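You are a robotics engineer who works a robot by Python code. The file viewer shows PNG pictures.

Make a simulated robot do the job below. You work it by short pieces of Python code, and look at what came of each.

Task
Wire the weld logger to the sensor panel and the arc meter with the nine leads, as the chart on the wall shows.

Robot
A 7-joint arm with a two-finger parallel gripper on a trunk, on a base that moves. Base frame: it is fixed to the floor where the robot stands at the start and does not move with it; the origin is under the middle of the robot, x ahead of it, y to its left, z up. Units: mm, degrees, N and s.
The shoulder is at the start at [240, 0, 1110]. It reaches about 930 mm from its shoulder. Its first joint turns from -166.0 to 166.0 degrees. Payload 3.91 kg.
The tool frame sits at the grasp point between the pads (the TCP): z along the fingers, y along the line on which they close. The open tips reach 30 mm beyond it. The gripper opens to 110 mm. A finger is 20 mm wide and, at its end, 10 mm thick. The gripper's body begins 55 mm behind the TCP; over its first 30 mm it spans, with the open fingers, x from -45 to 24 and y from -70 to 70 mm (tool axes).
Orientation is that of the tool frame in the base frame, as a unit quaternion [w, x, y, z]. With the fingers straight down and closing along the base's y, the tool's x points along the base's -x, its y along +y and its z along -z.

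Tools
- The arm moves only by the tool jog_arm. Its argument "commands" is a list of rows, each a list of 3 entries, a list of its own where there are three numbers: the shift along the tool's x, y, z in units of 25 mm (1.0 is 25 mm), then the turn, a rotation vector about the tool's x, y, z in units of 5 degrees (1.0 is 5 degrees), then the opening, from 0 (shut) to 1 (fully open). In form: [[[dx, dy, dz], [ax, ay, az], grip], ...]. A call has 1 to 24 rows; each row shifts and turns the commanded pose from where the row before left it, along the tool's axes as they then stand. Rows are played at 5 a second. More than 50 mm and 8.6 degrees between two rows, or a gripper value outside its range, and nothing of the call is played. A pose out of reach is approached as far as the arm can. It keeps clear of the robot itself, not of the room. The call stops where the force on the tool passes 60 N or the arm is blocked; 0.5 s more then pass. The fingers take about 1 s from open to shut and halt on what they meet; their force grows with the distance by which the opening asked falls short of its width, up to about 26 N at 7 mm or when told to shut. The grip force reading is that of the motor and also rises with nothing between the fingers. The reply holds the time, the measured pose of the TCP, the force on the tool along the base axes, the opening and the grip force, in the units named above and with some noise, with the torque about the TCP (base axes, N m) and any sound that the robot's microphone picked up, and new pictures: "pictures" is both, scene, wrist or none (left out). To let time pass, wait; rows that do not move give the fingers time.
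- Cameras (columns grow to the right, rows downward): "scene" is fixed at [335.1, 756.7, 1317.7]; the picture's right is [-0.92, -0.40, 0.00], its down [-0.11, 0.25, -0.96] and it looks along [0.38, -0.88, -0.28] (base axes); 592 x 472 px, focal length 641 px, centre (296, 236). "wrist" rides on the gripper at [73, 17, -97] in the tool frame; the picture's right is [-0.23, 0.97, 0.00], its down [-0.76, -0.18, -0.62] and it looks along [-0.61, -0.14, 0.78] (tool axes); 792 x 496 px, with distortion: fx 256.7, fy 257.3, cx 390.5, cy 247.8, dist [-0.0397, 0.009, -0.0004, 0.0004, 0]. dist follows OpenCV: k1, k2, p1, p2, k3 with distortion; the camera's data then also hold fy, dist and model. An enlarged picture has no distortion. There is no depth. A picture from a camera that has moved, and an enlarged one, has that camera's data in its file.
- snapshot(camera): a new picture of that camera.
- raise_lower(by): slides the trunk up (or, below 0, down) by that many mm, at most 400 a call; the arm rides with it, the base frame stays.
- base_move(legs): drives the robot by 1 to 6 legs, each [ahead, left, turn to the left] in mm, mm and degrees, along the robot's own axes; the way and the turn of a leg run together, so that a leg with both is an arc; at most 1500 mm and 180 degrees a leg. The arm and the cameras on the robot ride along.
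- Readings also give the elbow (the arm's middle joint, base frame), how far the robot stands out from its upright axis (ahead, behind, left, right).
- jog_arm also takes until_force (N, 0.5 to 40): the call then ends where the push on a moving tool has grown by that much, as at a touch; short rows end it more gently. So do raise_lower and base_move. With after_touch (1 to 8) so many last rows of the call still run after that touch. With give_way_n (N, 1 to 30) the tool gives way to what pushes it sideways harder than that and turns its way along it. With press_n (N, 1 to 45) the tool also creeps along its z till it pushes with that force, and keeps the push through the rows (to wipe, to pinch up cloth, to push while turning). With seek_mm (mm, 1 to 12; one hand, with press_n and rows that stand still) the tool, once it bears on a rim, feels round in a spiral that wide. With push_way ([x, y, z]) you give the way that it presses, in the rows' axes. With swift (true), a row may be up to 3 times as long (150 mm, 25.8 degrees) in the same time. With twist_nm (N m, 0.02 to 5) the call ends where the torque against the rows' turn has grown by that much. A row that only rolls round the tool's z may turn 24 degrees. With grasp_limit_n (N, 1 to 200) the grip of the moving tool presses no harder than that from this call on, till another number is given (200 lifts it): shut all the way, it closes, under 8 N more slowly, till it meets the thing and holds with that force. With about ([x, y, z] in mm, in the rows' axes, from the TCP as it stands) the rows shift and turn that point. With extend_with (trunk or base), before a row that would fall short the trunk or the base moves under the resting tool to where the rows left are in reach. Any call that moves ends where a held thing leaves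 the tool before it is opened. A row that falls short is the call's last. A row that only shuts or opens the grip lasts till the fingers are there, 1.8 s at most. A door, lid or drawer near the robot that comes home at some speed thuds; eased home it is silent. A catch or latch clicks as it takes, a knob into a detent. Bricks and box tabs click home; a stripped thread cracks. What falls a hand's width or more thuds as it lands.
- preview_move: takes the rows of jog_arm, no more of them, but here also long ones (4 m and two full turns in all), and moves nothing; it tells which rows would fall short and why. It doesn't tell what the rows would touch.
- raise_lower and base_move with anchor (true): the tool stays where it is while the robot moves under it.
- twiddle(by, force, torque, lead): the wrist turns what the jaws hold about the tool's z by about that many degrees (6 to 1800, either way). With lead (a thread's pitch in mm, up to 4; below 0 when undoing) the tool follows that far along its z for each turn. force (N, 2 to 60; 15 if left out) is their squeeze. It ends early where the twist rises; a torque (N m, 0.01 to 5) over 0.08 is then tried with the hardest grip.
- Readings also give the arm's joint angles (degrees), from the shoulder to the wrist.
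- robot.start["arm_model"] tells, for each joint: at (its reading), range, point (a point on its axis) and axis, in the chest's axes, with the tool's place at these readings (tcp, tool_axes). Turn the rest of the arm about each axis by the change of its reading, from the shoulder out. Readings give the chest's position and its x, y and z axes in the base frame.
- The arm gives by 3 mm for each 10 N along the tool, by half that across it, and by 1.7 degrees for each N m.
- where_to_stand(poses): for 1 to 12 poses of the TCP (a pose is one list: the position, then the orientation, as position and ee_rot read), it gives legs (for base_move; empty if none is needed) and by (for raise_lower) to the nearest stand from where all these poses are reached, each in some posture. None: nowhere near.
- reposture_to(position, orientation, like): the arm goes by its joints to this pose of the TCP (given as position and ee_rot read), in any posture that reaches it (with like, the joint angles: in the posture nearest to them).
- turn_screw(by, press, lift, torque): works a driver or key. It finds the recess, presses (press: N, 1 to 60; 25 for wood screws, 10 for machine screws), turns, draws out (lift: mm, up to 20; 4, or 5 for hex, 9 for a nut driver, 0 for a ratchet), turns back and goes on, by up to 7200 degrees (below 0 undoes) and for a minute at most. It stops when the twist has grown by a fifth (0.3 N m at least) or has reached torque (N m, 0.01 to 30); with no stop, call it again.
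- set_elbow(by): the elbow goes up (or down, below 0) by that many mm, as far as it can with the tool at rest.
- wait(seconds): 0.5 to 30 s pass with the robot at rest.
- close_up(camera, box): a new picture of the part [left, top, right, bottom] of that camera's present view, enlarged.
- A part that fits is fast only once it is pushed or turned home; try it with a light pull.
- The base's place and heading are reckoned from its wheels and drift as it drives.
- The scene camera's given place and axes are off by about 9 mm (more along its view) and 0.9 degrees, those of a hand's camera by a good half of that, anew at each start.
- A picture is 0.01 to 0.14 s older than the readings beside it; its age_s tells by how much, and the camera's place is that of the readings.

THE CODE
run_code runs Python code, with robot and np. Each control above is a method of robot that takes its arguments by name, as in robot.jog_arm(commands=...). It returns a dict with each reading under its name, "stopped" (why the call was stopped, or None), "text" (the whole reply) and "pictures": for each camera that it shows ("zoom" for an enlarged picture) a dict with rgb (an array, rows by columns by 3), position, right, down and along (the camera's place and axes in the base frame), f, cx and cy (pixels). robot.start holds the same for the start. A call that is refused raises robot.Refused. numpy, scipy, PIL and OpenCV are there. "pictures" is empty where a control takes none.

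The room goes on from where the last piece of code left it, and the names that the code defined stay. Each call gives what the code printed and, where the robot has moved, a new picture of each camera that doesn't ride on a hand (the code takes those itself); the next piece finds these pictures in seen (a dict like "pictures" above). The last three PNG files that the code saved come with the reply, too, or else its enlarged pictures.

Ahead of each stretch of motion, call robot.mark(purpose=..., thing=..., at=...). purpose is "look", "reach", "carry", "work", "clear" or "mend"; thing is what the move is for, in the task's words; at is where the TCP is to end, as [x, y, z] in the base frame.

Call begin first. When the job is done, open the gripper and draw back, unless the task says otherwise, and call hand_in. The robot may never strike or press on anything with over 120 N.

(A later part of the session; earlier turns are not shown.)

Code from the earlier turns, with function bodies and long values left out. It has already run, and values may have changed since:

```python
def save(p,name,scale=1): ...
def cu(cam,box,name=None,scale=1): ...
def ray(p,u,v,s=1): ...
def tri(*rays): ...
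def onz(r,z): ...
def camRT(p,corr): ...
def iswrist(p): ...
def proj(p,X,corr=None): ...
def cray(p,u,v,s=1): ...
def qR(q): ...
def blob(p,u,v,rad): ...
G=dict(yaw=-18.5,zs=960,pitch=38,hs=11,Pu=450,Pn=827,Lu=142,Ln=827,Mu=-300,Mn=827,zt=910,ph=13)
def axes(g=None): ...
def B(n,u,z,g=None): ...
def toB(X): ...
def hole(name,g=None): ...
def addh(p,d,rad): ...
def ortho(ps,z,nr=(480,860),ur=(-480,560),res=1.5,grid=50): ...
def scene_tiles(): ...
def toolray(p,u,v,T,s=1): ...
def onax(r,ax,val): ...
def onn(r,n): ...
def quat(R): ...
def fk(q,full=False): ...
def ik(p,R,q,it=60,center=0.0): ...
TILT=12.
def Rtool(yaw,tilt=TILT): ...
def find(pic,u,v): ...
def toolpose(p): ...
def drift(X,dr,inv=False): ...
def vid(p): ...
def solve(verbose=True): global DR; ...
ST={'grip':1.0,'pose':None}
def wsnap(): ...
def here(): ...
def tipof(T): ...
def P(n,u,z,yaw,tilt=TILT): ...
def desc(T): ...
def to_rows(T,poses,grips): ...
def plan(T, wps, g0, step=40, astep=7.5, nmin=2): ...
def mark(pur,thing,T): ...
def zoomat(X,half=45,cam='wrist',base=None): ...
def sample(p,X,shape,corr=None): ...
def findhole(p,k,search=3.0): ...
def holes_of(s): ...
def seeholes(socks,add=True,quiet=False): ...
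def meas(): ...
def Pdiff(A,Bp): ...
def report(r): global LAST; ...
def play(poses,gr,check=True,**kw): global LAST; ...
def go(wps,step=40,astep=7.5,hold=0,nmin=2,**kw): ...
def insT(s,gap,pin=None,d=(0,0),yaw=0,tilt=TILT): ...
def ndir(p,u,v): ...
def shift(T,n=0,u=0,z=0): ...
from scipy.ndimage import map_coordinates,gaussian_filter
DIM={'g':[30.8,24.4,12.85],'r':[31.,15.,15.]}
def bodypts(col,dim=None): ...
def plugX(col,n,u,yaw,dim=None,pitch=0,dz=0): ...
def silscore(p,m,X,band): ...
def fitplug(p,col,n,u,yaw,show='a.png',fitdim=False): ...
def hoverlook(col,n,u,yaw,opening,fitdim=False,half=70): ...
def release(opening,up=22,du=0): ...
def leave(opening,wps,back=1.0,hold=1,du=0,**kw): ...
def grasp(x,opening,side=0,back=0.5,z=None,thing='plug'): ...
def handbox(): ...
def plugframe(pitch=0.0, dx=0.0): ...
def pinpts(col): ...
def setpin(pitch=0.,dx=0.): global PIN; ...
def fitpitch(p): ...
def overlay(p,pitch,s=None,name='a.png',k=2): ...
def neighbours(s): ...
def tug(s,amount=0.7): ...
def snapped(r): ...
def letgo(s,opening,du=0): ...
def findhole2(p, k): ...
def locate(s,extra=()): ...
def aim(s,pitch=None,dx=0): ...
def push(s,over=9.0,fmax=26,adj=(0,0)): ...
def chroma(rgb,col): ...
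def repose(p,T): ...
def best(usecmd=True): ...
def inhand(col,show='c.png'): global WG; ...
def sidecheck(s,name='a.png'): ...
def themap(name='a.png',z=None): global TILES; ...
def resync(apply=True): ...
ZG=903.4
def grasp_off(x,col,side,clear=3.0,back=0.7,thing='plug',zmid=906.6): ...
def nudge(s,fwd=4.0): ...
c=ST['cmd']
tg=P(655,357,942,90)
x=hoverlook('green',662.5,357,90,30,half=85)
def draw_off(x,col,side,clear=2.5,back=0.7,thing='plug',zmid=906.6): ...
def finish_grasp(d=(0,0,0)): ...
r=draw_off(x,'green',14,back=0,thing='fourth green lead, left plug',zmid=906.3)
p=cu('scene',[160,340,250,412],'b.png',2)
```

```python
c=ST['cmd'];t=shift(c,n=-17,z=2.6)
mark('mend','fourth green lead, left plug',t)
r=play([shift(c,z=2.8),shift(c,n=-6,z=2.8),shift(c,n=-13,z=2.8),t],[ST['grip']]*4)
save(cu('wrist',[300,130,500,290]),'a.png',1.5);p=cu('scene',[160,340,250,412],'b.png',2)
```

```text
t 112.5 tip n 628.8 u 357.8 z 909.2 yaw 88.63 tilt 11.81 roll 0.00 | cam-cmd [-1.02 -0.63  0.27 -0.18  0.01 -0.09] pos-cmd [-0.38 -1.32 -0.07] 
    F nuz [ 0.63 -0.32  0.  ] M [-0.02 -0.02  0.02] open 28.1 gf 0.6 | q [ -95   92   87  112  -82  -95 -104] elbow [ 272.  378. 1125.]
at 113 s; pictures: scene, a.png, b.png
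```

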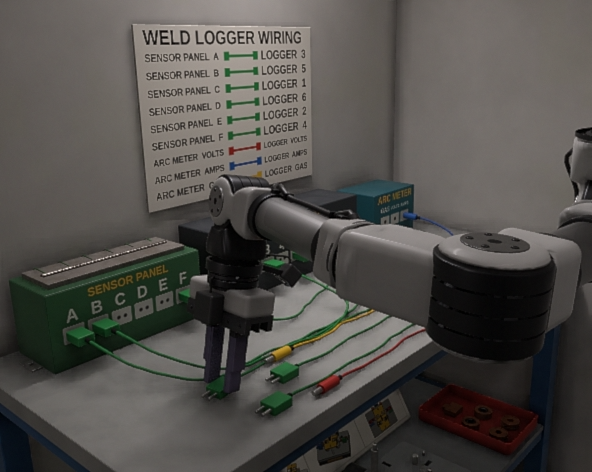

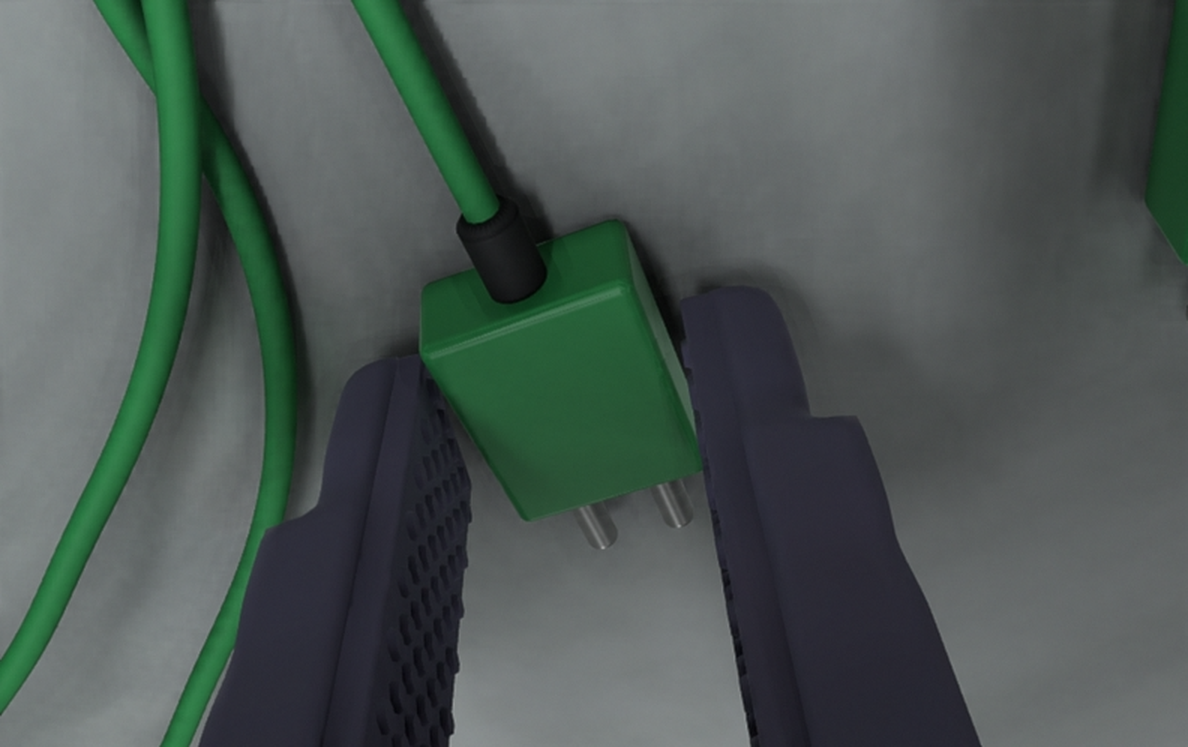

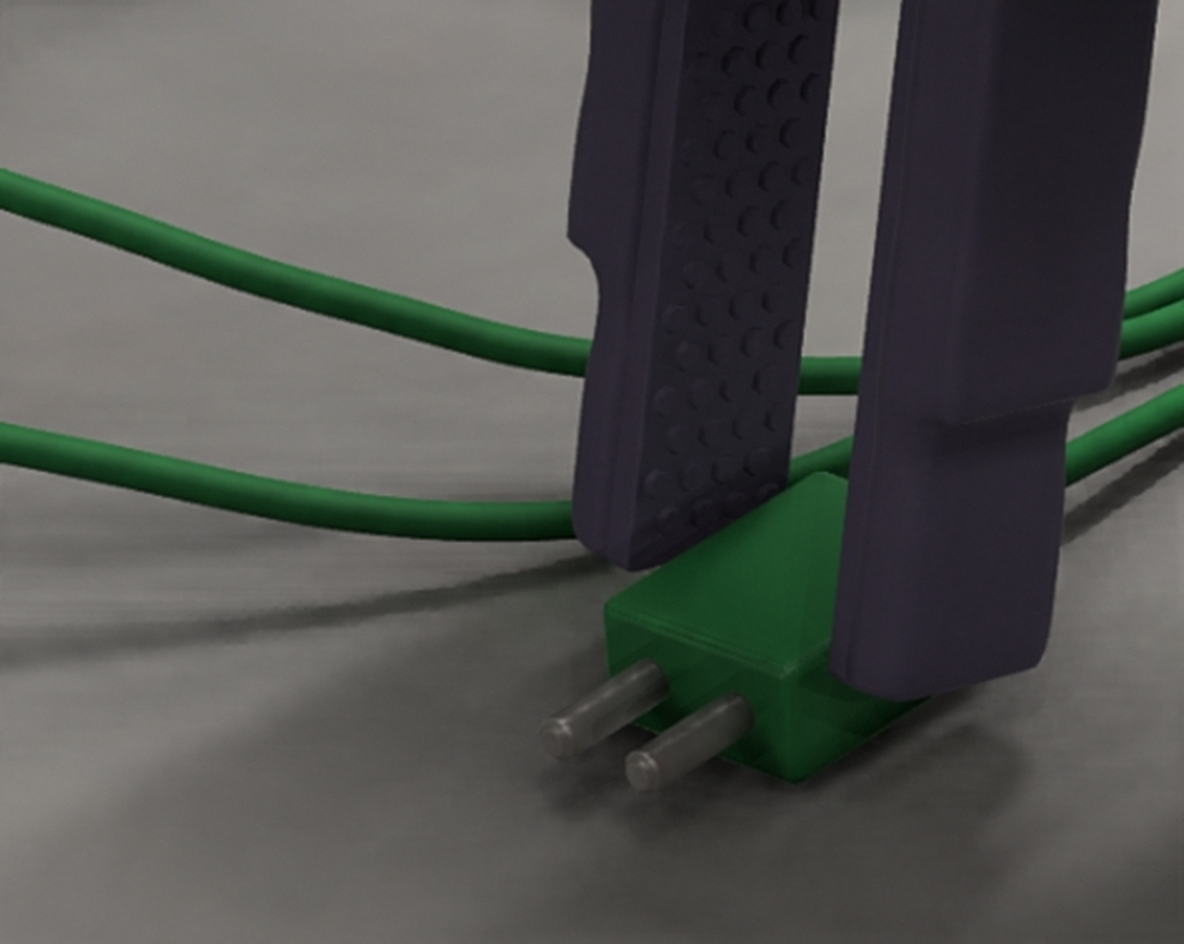

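```python
p=repose(handbox(),best());x=fitplug(p,'green',630,356,98,show=None)
a=np.radians(x[2]);tg=P(x[0]-.7*np.cos(a)-.3,x[1]-.7*np.sin(a),ZG,x[2]-1.5)
mark('reach',ST['thing'],tg)
r=play([P(x[0]-.3,x[1]-.3,908,x[2]-3),tg,tg,tg],[ST['grip']]*3+[0])
inhand('green')
```

```text
plug green [629.34 357.87  96.52] score 0.65
t 114.1 tip n 630.1 u 357.6 z 904.1 yaw 95.07 tilt 11.75 roll 0.06 | cam-cmd [ 0.99  0.41  0.74 -0.25  0.04  0.05] pos-cmd [ 0.39 -0.83  1.44] 
    F nuz [0.07 0.44 0.1 ] M [-0.03 -0.02 -0.01] open 24.1 gf 25.7 | q [ -94   92   88  111  -82  -96 -111] elbow [ 282.  378. 1125.]  ['mean force: [0.06, 0.12, -0.03]']
in hand [1.24 0.04] score 0.56 centre [-1.63  0.05 28.26] pin [-31.51   0.05  34.62]
at 114 s; pictures: scene, c.png
```

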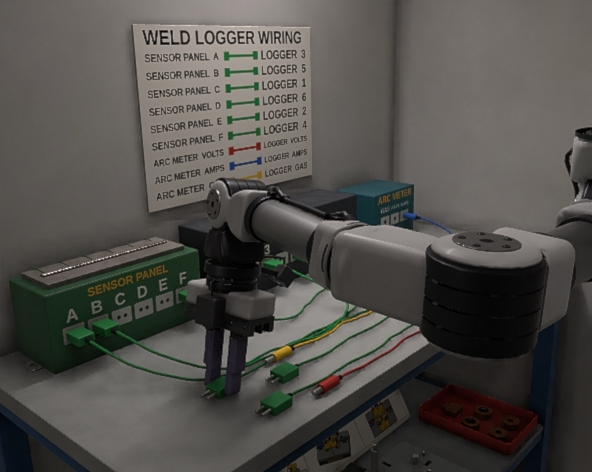

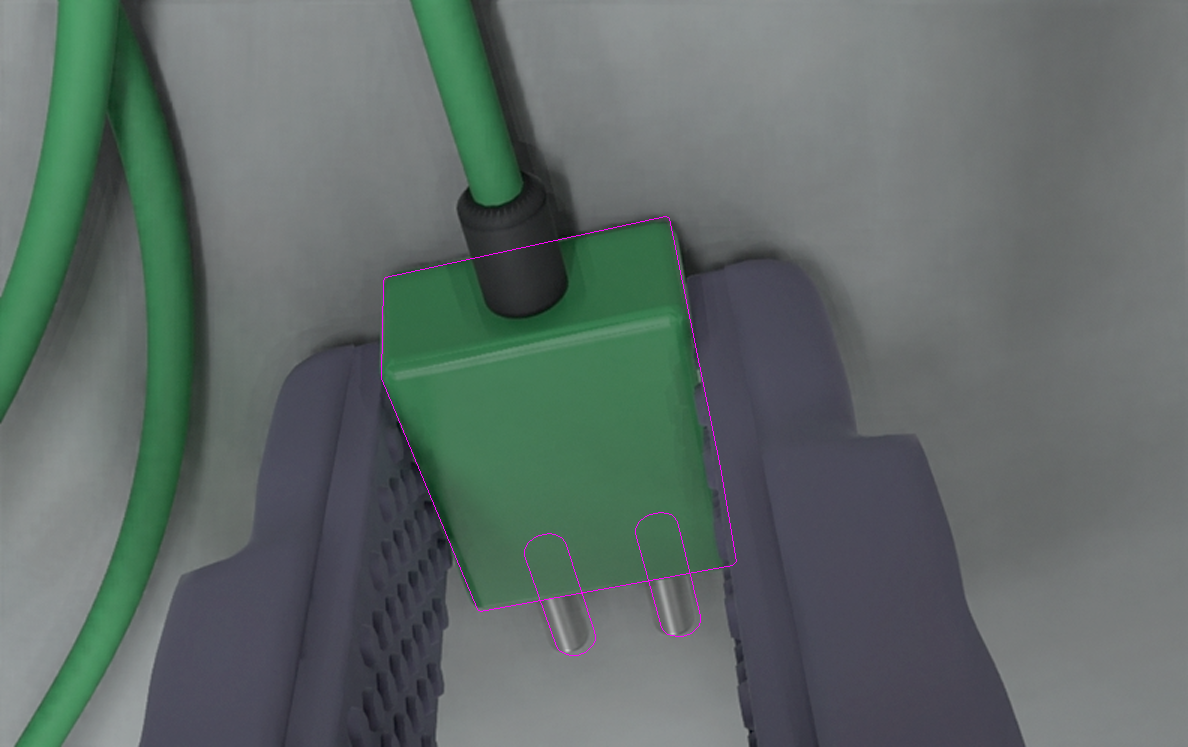

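```python
tg=insT('D',8);mark('carry','fourth green lead, left plug to sensor panel D',tg)
r=go([(P(634,385,930,93),0),(P(655,482,950,86),0),(P(715,455,1000,55),0),(P(768,355,995,15),0),(P(785,327,958,2),0),(tg,0)],hold=1,step=38)
e=aim('D')
themap('b.png')
p=cu('scene',[120,300,340,420],'c.png',2)
```

```text
t 118.0 tip n 796.3 u 326.0 z 947.1 yaw -0.06 tilt 11.87 roll 0.04 | cam-cmd [-0.32  1.2  -0.84  0.04  0.13 -0.06] pos-cmd [-0.26  1.07 -0.74] 
    F nuz [ 0.6   0.09 -0.3 ] M [-0.03 -0.02 -0.01] open 24.4 gf 26.0 | q [-76  92  81  86 -89 -87 -10] elbow [ 392.  357. 1123.]  
pitch [(-0.75, 0.163), (5.0, 0.157), (-3.5, 0.017)] -> -0.75 | holes ['Cl', 'Dl', 'Dr', '1l', '1r'] rms 0.01 loc-cam [ 0.2  -0.49  0.28 -0.1  -0.01  0.07] loc-cmd [-0.11  0.71 -0.55 -0.06  0.13  0.01] 
 gap,du,dz [ 8.14 -0.72  1.04]
at 118 s; pictures: scene, a.png, b.png, c.png
```

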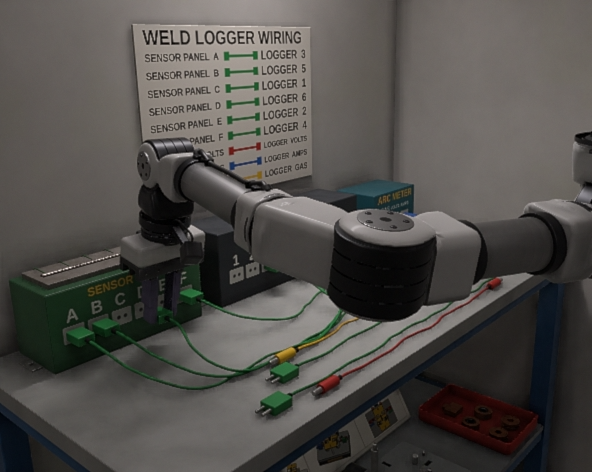

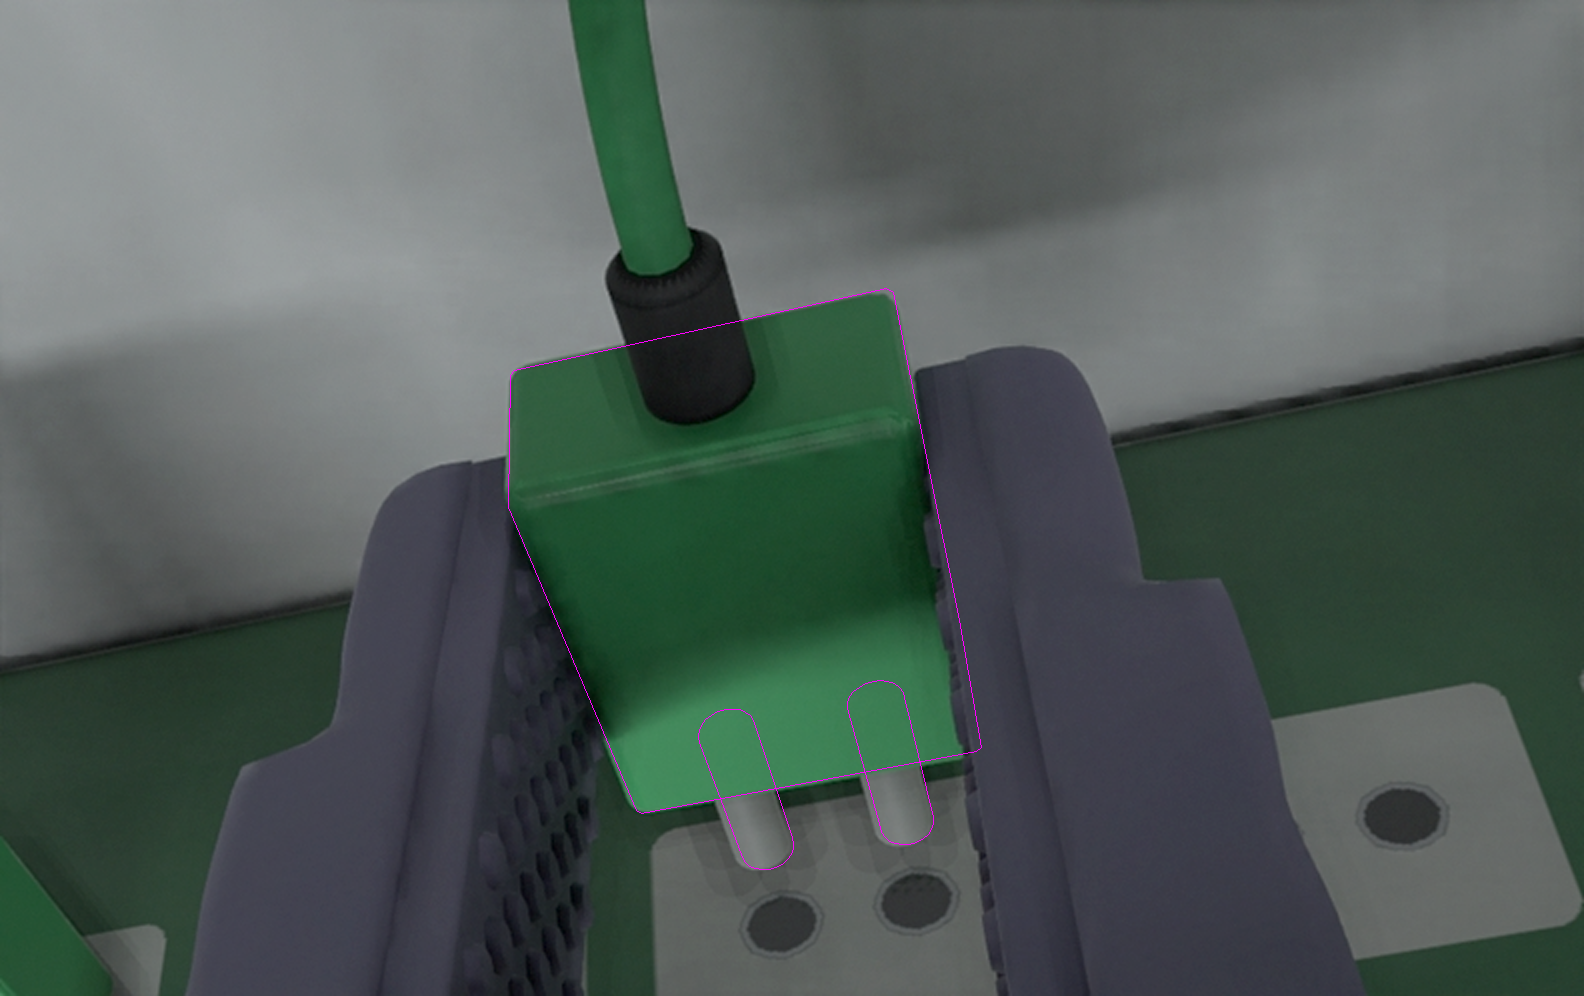

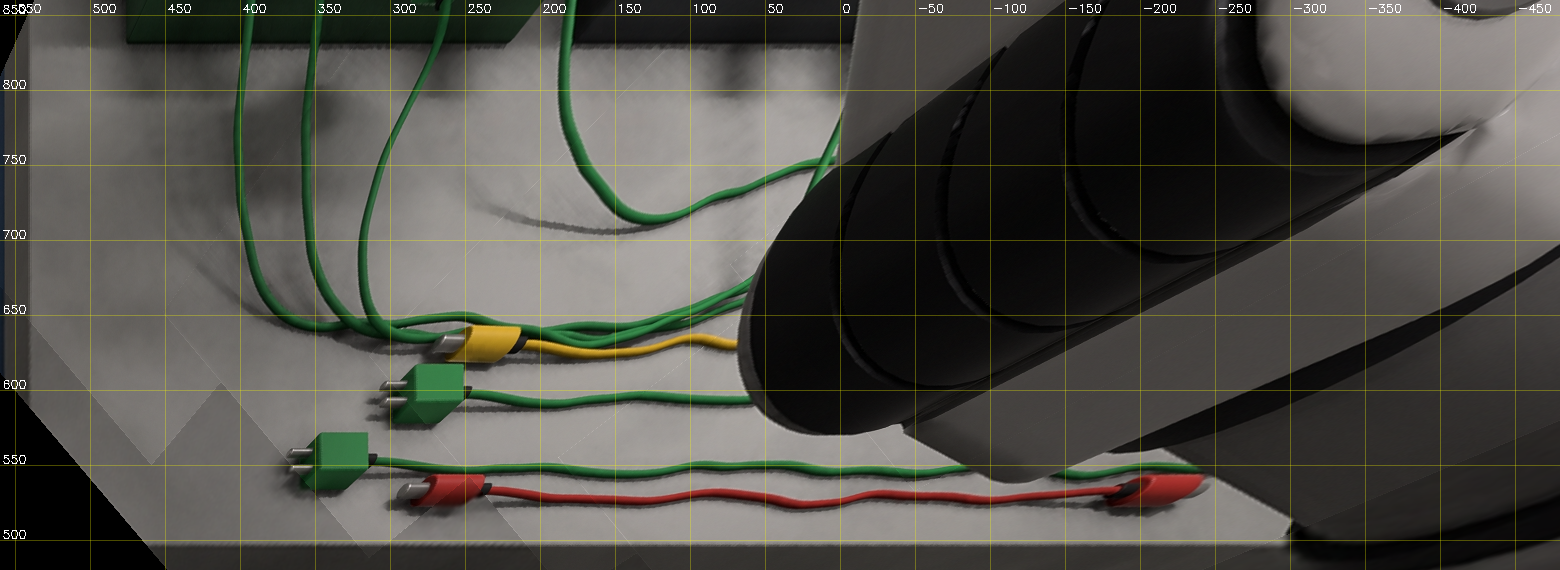

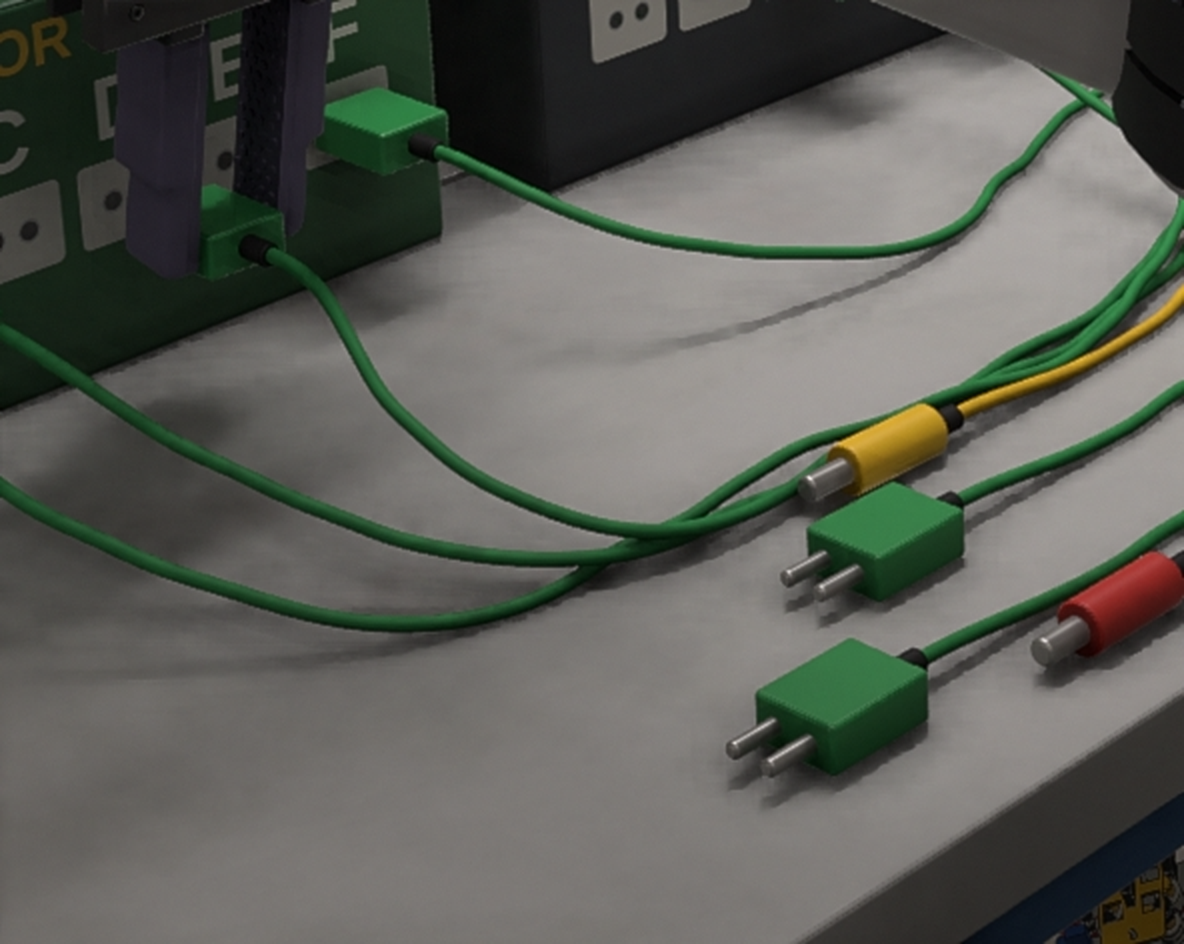

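```python
r=push('D',over=8,fmax=32,adj=(0.2,-0.3))
if snapped(r): r=tug('D',1.2)
p=handbox()
```

```text
t 120.0 tip n 819.0 u 324.8 z 947.7 yaw 0.05 tilt 10.48 roll -0.34 | cam-cmd [-8.62  0.12 -0.72 -0.34  1.52  0.04] pos-cmd [-8.18  0.79 -0.03] 
    F nuz [-22.31  -3.54  -1.8 ] M [-0.16  0.47 -0.03] open 24.4 gf 26.3 | q [-71  92  82  80 -89 -88  -9] elbow [ 420.  345. 1126.]  ['heard: snap']
pin depth 14.6
t 120.9 tip n 819.5 u 326.0 z 948.1 yaw 0.32 tilt 11.77 roll 0.01 | cam-cmd [ 1.73  1.29 -0.35  0.01  0.23  0.32] pos-cmd [ 1.76  0.67 -1.12] 
    F nuz [ 0.71  2.65 -2.6 ] M [-0.03  0.05  0.07] open 23.8 gf 26.6 | q [-72  92  82  81 -88 -87 -10] elbow [ 415.  345. 1124.]  ['mean force: [0.27, 3.13, -2.3]']
moved back -0.3
at 121 s; pictures: scene, 520_zoom.png
```

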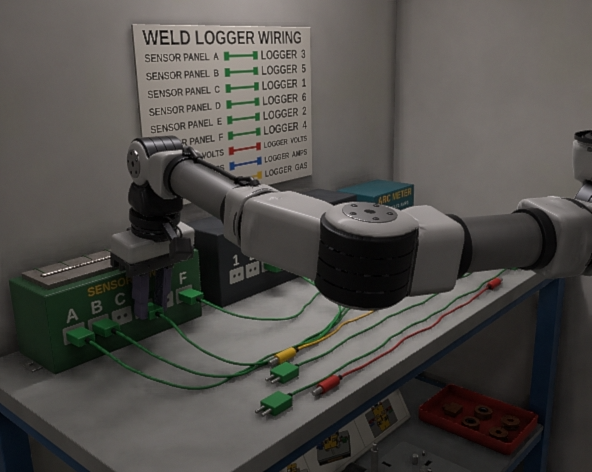

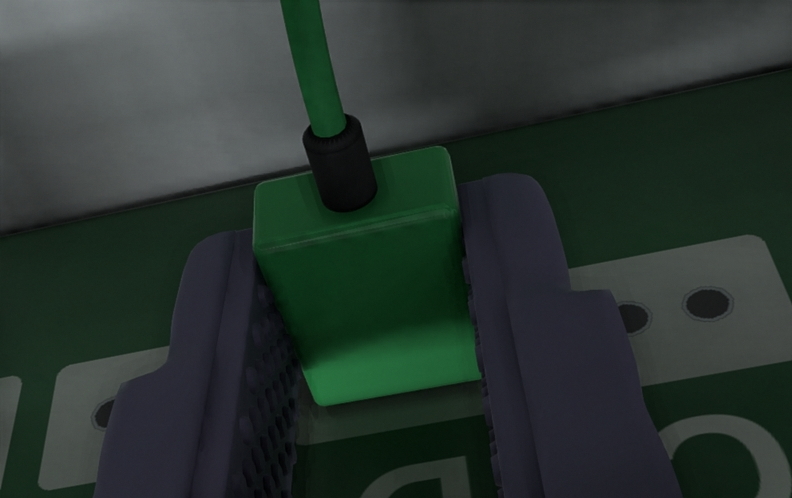

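```python
def pullF(r): return toB(np.array(r.get('mean force',r['contact_force'])))[0]
def tug2(s,amount=1.6):
    r=tug(s,amount)
    for i in range(2):
        if pullF(r)>2: break
        t=shift(ST['cmd'],n=-1.5);r=play([t,t],[0,0])
    print('PULL',round(pullF(r),1));return r
t=shift(ST['cmd'],n=-1.6);mark('work','light pull on the plug in sensor panel D',t);r=play([t,t],[0,0])
assert pullF(r)>1.5
r=letgo('D',33)
c=ST['cmd'];tg=P(680,-165,975,-88)
mark('reach','green lead from D, right plug',tg)
r=go([(shift(c,n=-6,z=28),33),(P(750,150,1015,-35),33),(P(690,-110,1000,-80),33),(tg,33)],hold=0,step=44)
resync()
w=wsnap();save(w,'a.png',2)
themap('b.png')
```

```text
t 121.4 tip n 819.4 u 324.9 z 947.9 yaw 0.32 tilt 12.17 roll -0.03 | cam-cmd [ 3.26  0.21 -0.56 -0.03 -0.17  0.32] pos-cmd [ 4.36 -0.82 -1.48] 
    F nuz [ 6.91  3.01 -1.7 ] M [-0.03 -0.1   0.08] open 23.8 gf 25.5 | q [-72  92  81  82 -88 -87 -10] elbow [ 414.  347. 1121.]  
t 122.3 tip n 817.2 u 324.4 z 948.7 yaw -0.15 tilt 12.07 roll -0.03 | cam-cmd [ 0.05 -0.27  0.28 -0.03 -0.07 -0.15] pos-cmd [-0.67 -0.   -0.79] 
    F nuz [-0.63  0.64 -0.2 ] M [-0.01 -0.01 -0.03] open 33.0 gf 0.1 | q [-73  92  81  82 -88 -87  -9] elbow [ 413.  350. 1123.]  
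t 125.7 tip n 678.7 u -164.1 z 976.0 yaw -88.03 tilt 12.04 roll 0.14 | cam-cmd [-1.26  0.95  1.01 -0.04 -0.14 -0.03] pos-cmd [ 0.   -0.61  0.75] 
    F nuz [0.06 0.13 0.3 ] M [0.01 0.01 0.03] open 33.0 gf 0.1 | q [ -40   93   77  117 -101  -88   10] elbow [ 567.  221. 1141.]  
offset [-0.05  0.    0.06] [-0.03  0.01 -0.01] n 16 rms 0.936245477295852
at 126 s; pictures: scene, a.png, b.png
```

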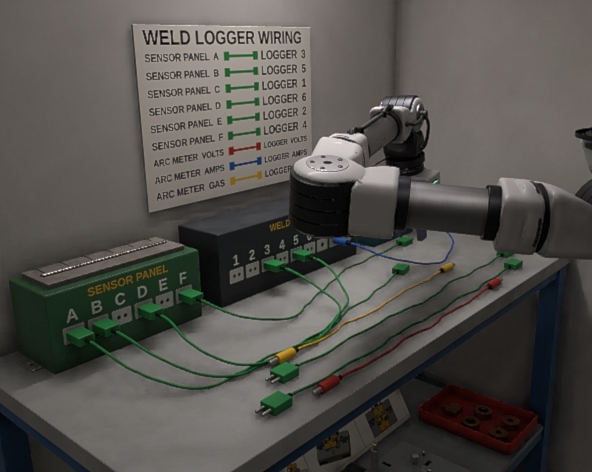

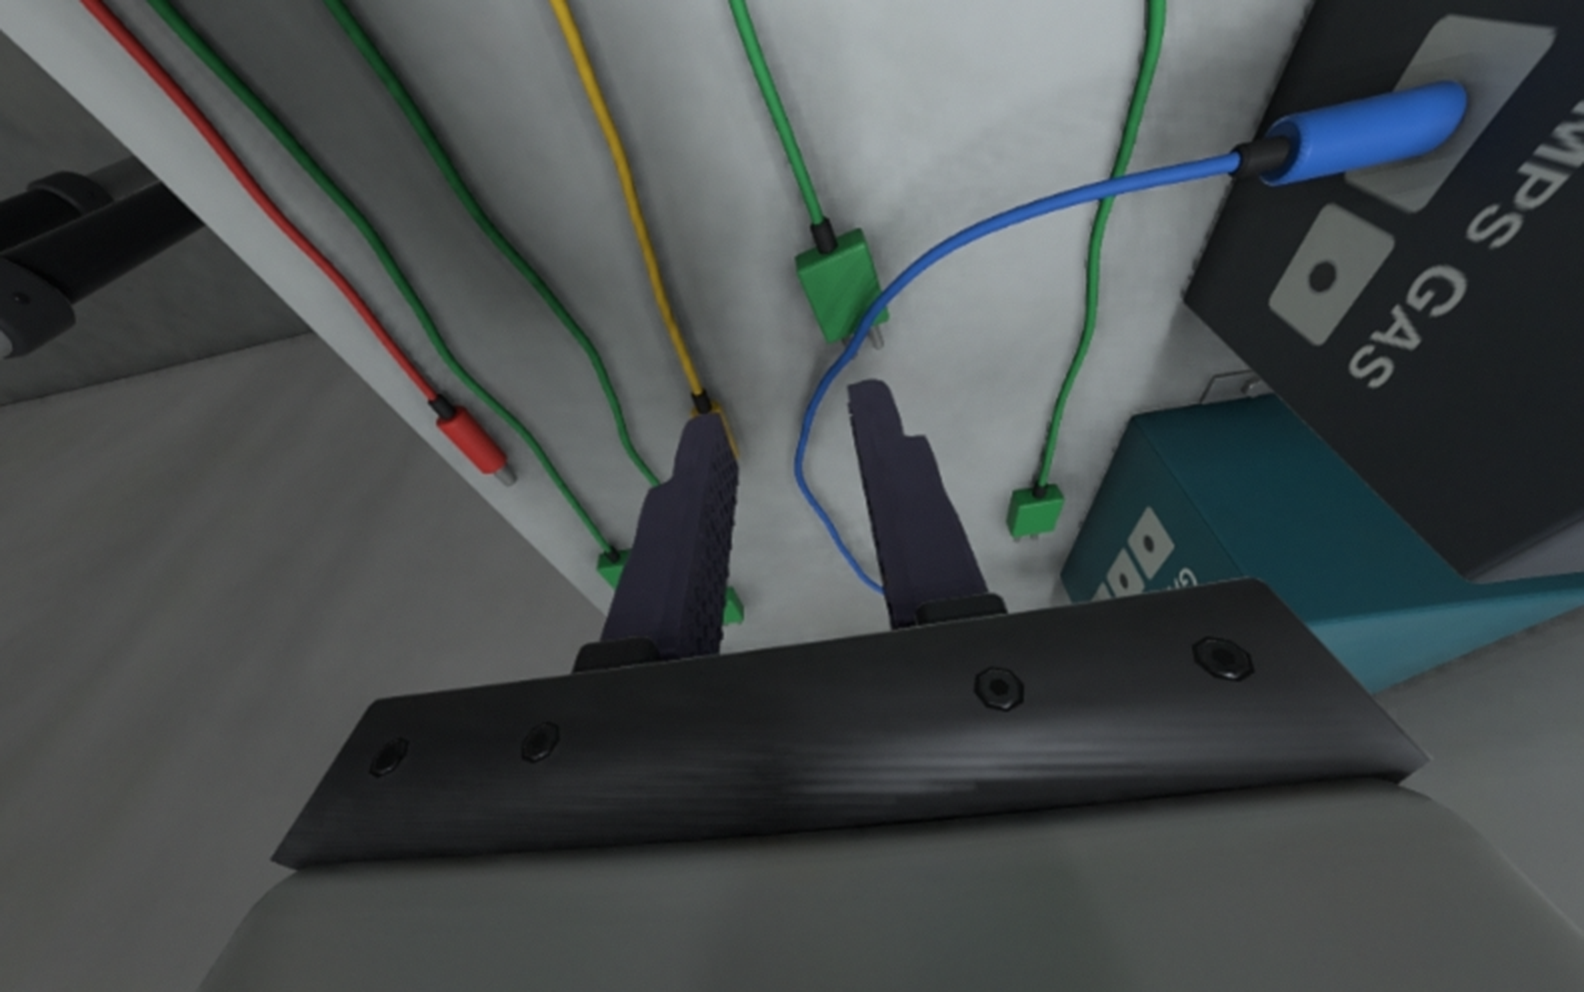

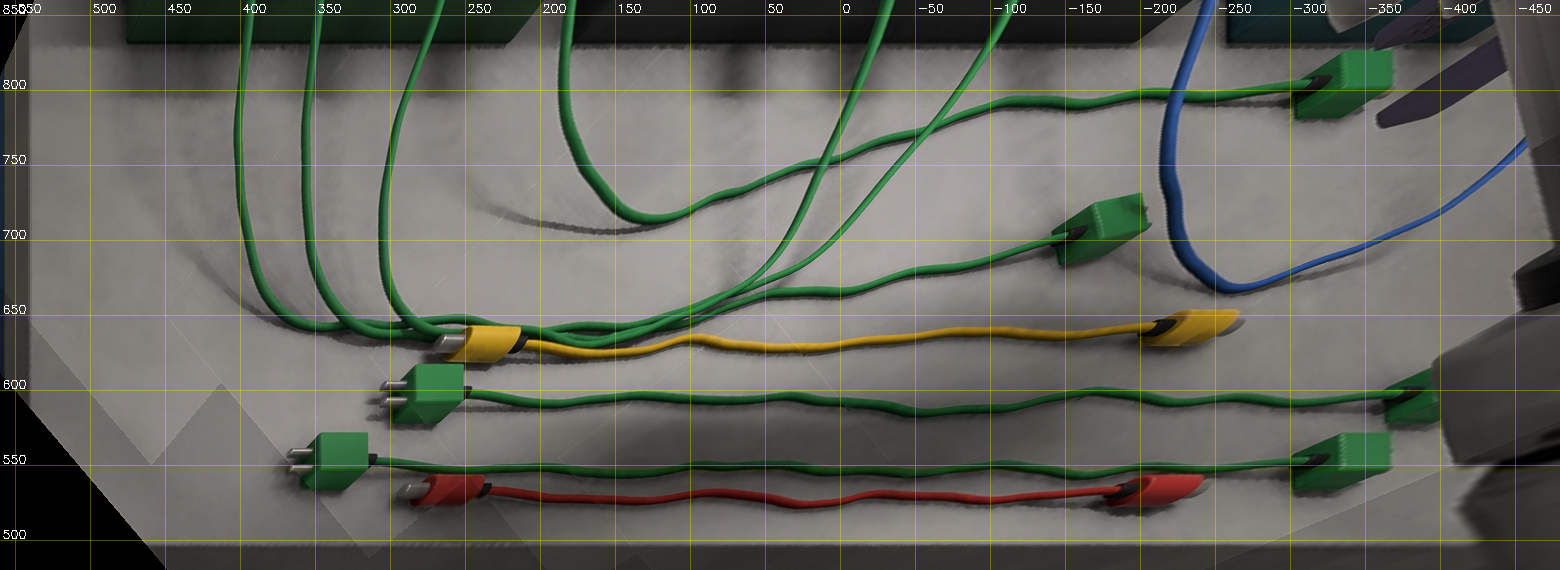

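```python
from scipy.ndimage import distance_transform_edt
def cable3d(pw,pts,ps,col,s=1):
    m=chroma(ps['rgb'],col)>.5;dt=distance_transform_edt(~m)-distance_transform_edt(m);out=[]
    for u,v in pts:
        r_=cray(pw,u,v,s);zs=np.arange(900,965,.5);X=np.array([onz(r_,z) for z in zs]);uv=proj(ps,X)
        d=map_coordinates(dt,[uv[:,1]-.5,uv[:,0]-.5],order=1,mode='nearest');i=d.argmin();out.append(np.r_[toB(X[i]),d[i]])
    return np.array(out)
ps=cu('scene',[325,215,465,300],'b.png',2)
print(cable3d(repose(w,best()),[(1200,167),(1100,189),(1020,212),(950,243),(900,283),(868,320),(845,358),(815,400),(800,460)],ps,'blue',2))
p=repose(zoomat(B(705,-168,906),half=60),best());x=fitplug(p,'green',705,-168,-80,show='a.png')
p=zoomat(B(705,-168,906),half=22,cam='scene');xs=fitplug(p,'green',705,-168,-80,show=None)
```

```text
[[ 785.57 -128.14  951.5    -5.33]
 [ 755.82 -122.61  964.    -15.94]
 [ 739.98 -125.08  962.    -10.52]
 [ 732.25 -142.58  936.     -4.11]
 [ 719.21 -155.56  929.5    -3.78]
 [ 709.15 -170.04  924.     -3.8 ]
 [ 700.22 -187.91  918.5    -3.55]
 [ 686.07 -211.9   911.     -3.61]
 [ 673.08 -254.84  903.5    -3.57]]
plug green [ 703.25 -166.96  -77.48] score 0.7
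plug green [ 704.66 -169.33  -76.76] score 0.72
at 126 s; pictures: b.png, a.png
```

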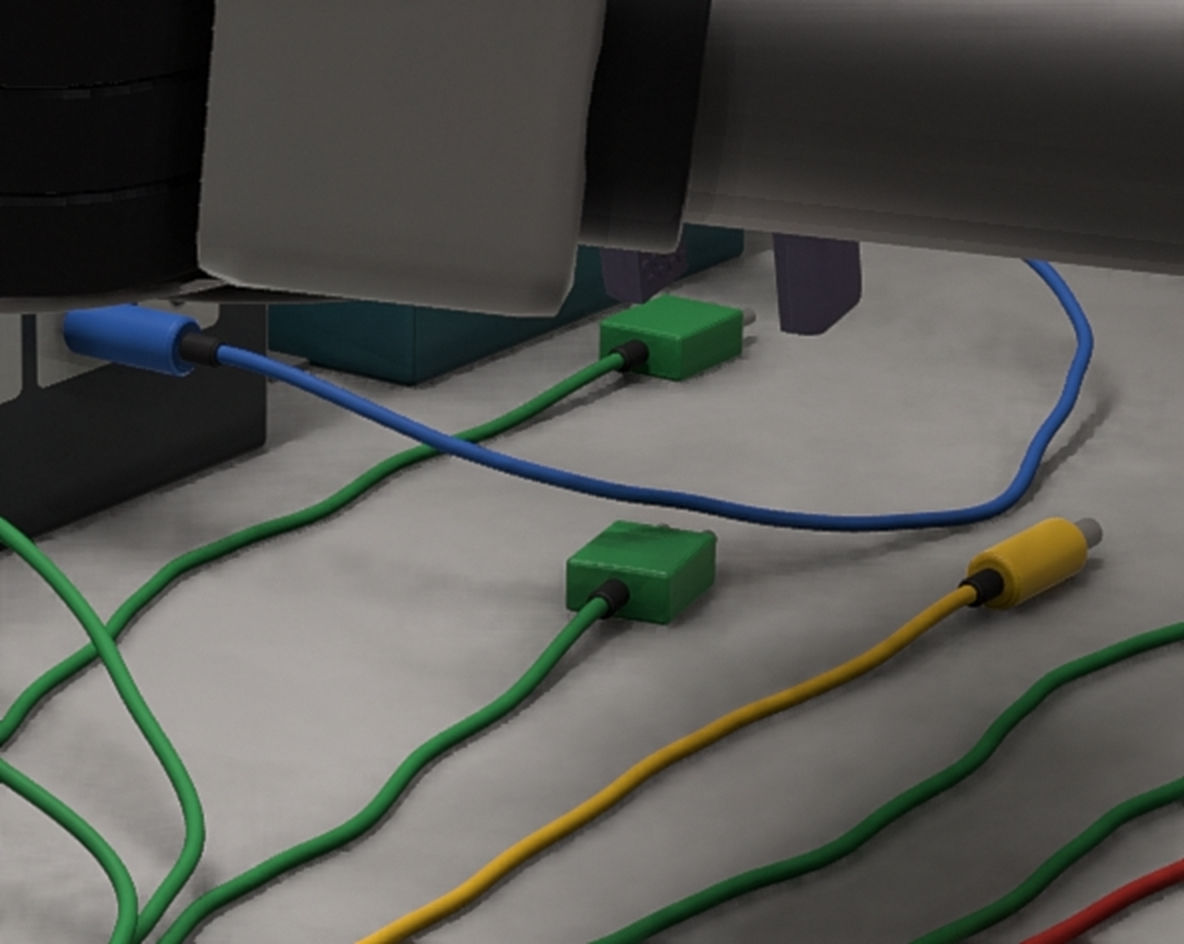

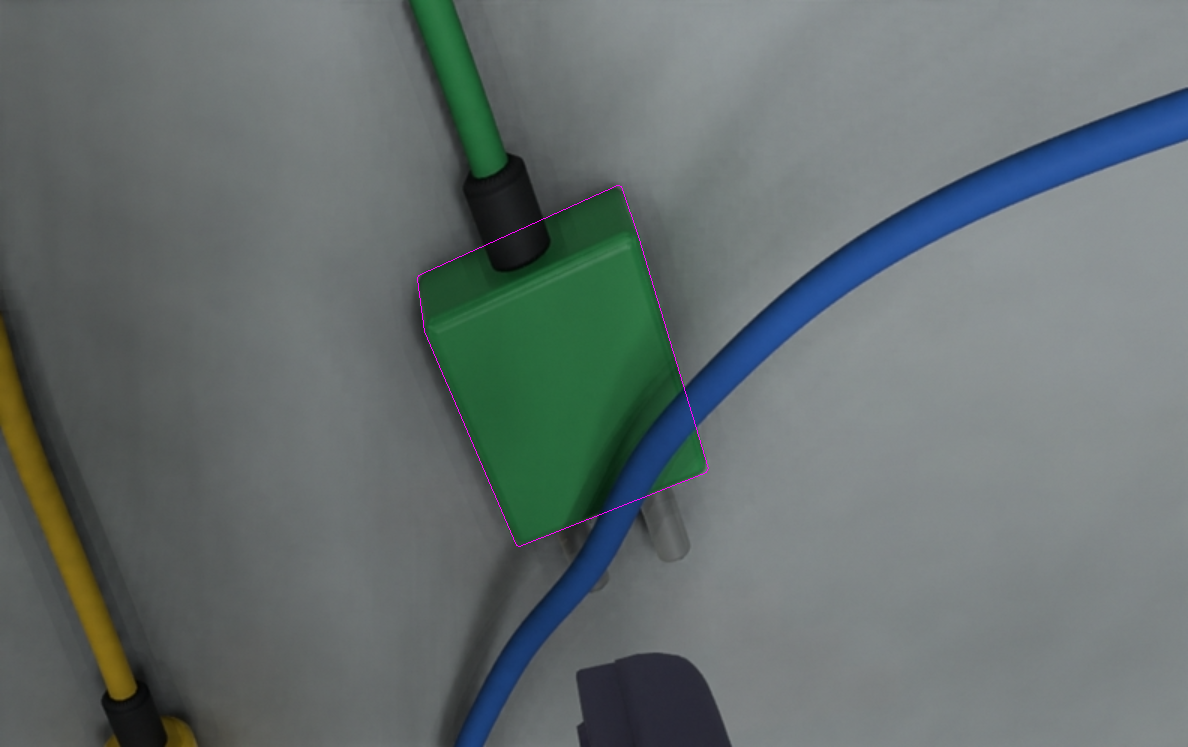

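```python
print(G,ZG,TILT,DIM)
p=wsnap();save(p,'b.png',1.5)
themap('c.png')
x=hoverlook('green',703.5,-167.5,-77.5,33,half=110)
```

```text
{'yaw': np.float64(-18.1992888632536), 'zs': np.float64(950.0193384282574), 'pitch': np.float64(38.003208343189876), 'hs': np.float64(10.976896934136118), 'Pu': np.float64(438.88779826740034), 'Pn': np.float64(836.3531005686267), 'Lu': np.float64(135.74368144719074), 'Ln': np.float64(836.5112742139407), 'Mu': np.float64(-308.3893291343263), 'Mn': np.float64(836.4670758118197), 'zt': np.float64(899.7262687294051), 'ph': np.float64(12.85205408508555)} 903.4 12.0 {'g': [31.1, 24.7, 12.85], 'r': [31.3, 14.0, 14.0]}
plug green [ 702.29 -166.47  -77.48] score 0.55
at 126 s; pictures: b.png, c.png, a.png
```

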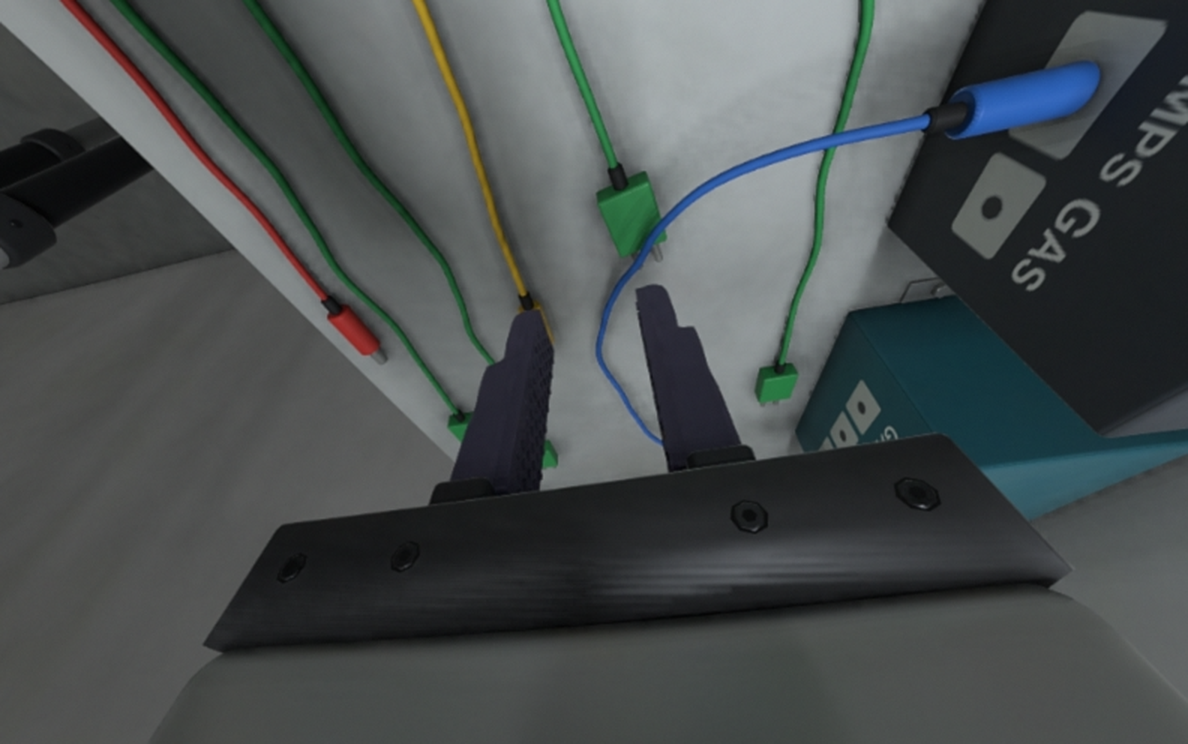

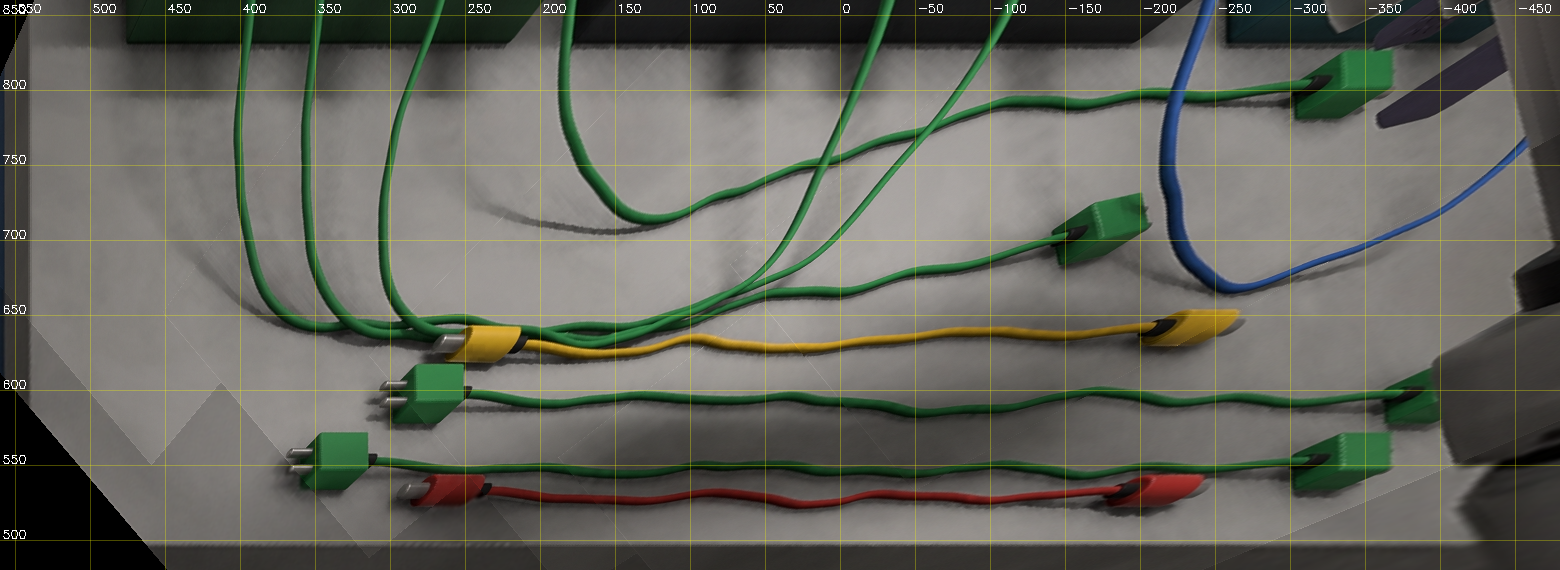

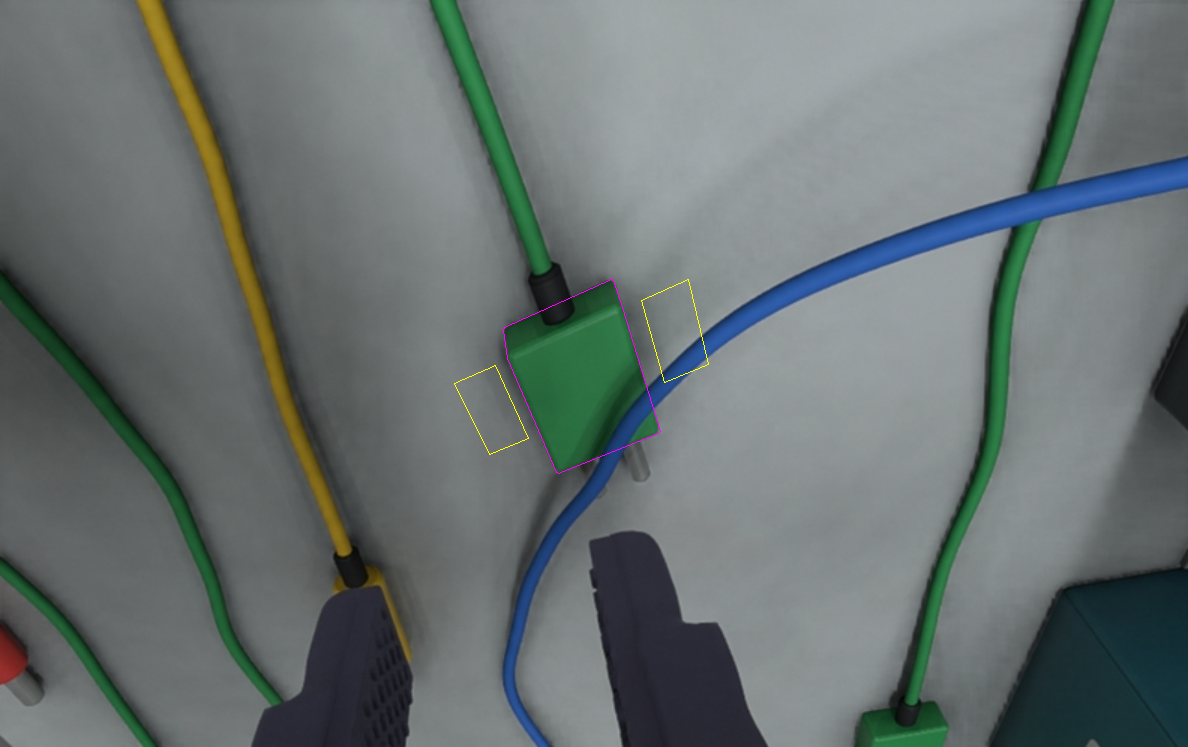

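```python
def along(x,a,l,z,yaw=None):
    n,u,y=x;t=np.radians(y)
    return P(n+a*np.cos(t)-l*np.sin(t),u+a*np.sin(t)+l*np.cos(t),z,y if yaw is None else yaw)
ST['thing']='green lead from D, right plug';tg=along(x,-1.5,0,ZG);mark('reach',ST['thing'],tg)
poses,gr=plan(ST['cmd'],[(along(x,-28,-4,960,-82),33),(along(x,-37,-1,934),33),(along(x,-30,0,913),33)],ST['grip'],step=22,astep=6)
poses+=[along(x,-21,0,906.5),along(x,-11,0,905),along(x,-4,0,904.2),tg,tg];gr+=[33/110]*4+[0]
r=play(poses,gr);inhand('green');save(wsnap(),'b.png',1.5)
```

```text
t 128.6 tip n 700.1 u -164.6 z 903.7 yaw -77.60 tilt 12.18 roll 0.03 | cam-cmd [-1.83  0.43  0.28 -0.16 -0.07 -0.12] pos-cmd [0.2  0.05 0.08] 
    F nuz [ 0.47  0.16 -0.1 ] M [-0.01 -0.    0.01] open 24.1 gf 25.6 | q [-40  89  86 116 -92 -82   2] elbow [ 569.  225. 1105.]  
in hand [3.45 0.12] score 0.59 centre [-3.93  0.12 28.16] pin [-33.81   0.12  34.51]
at 129 s; pictures: scene, c.png, b.png
```

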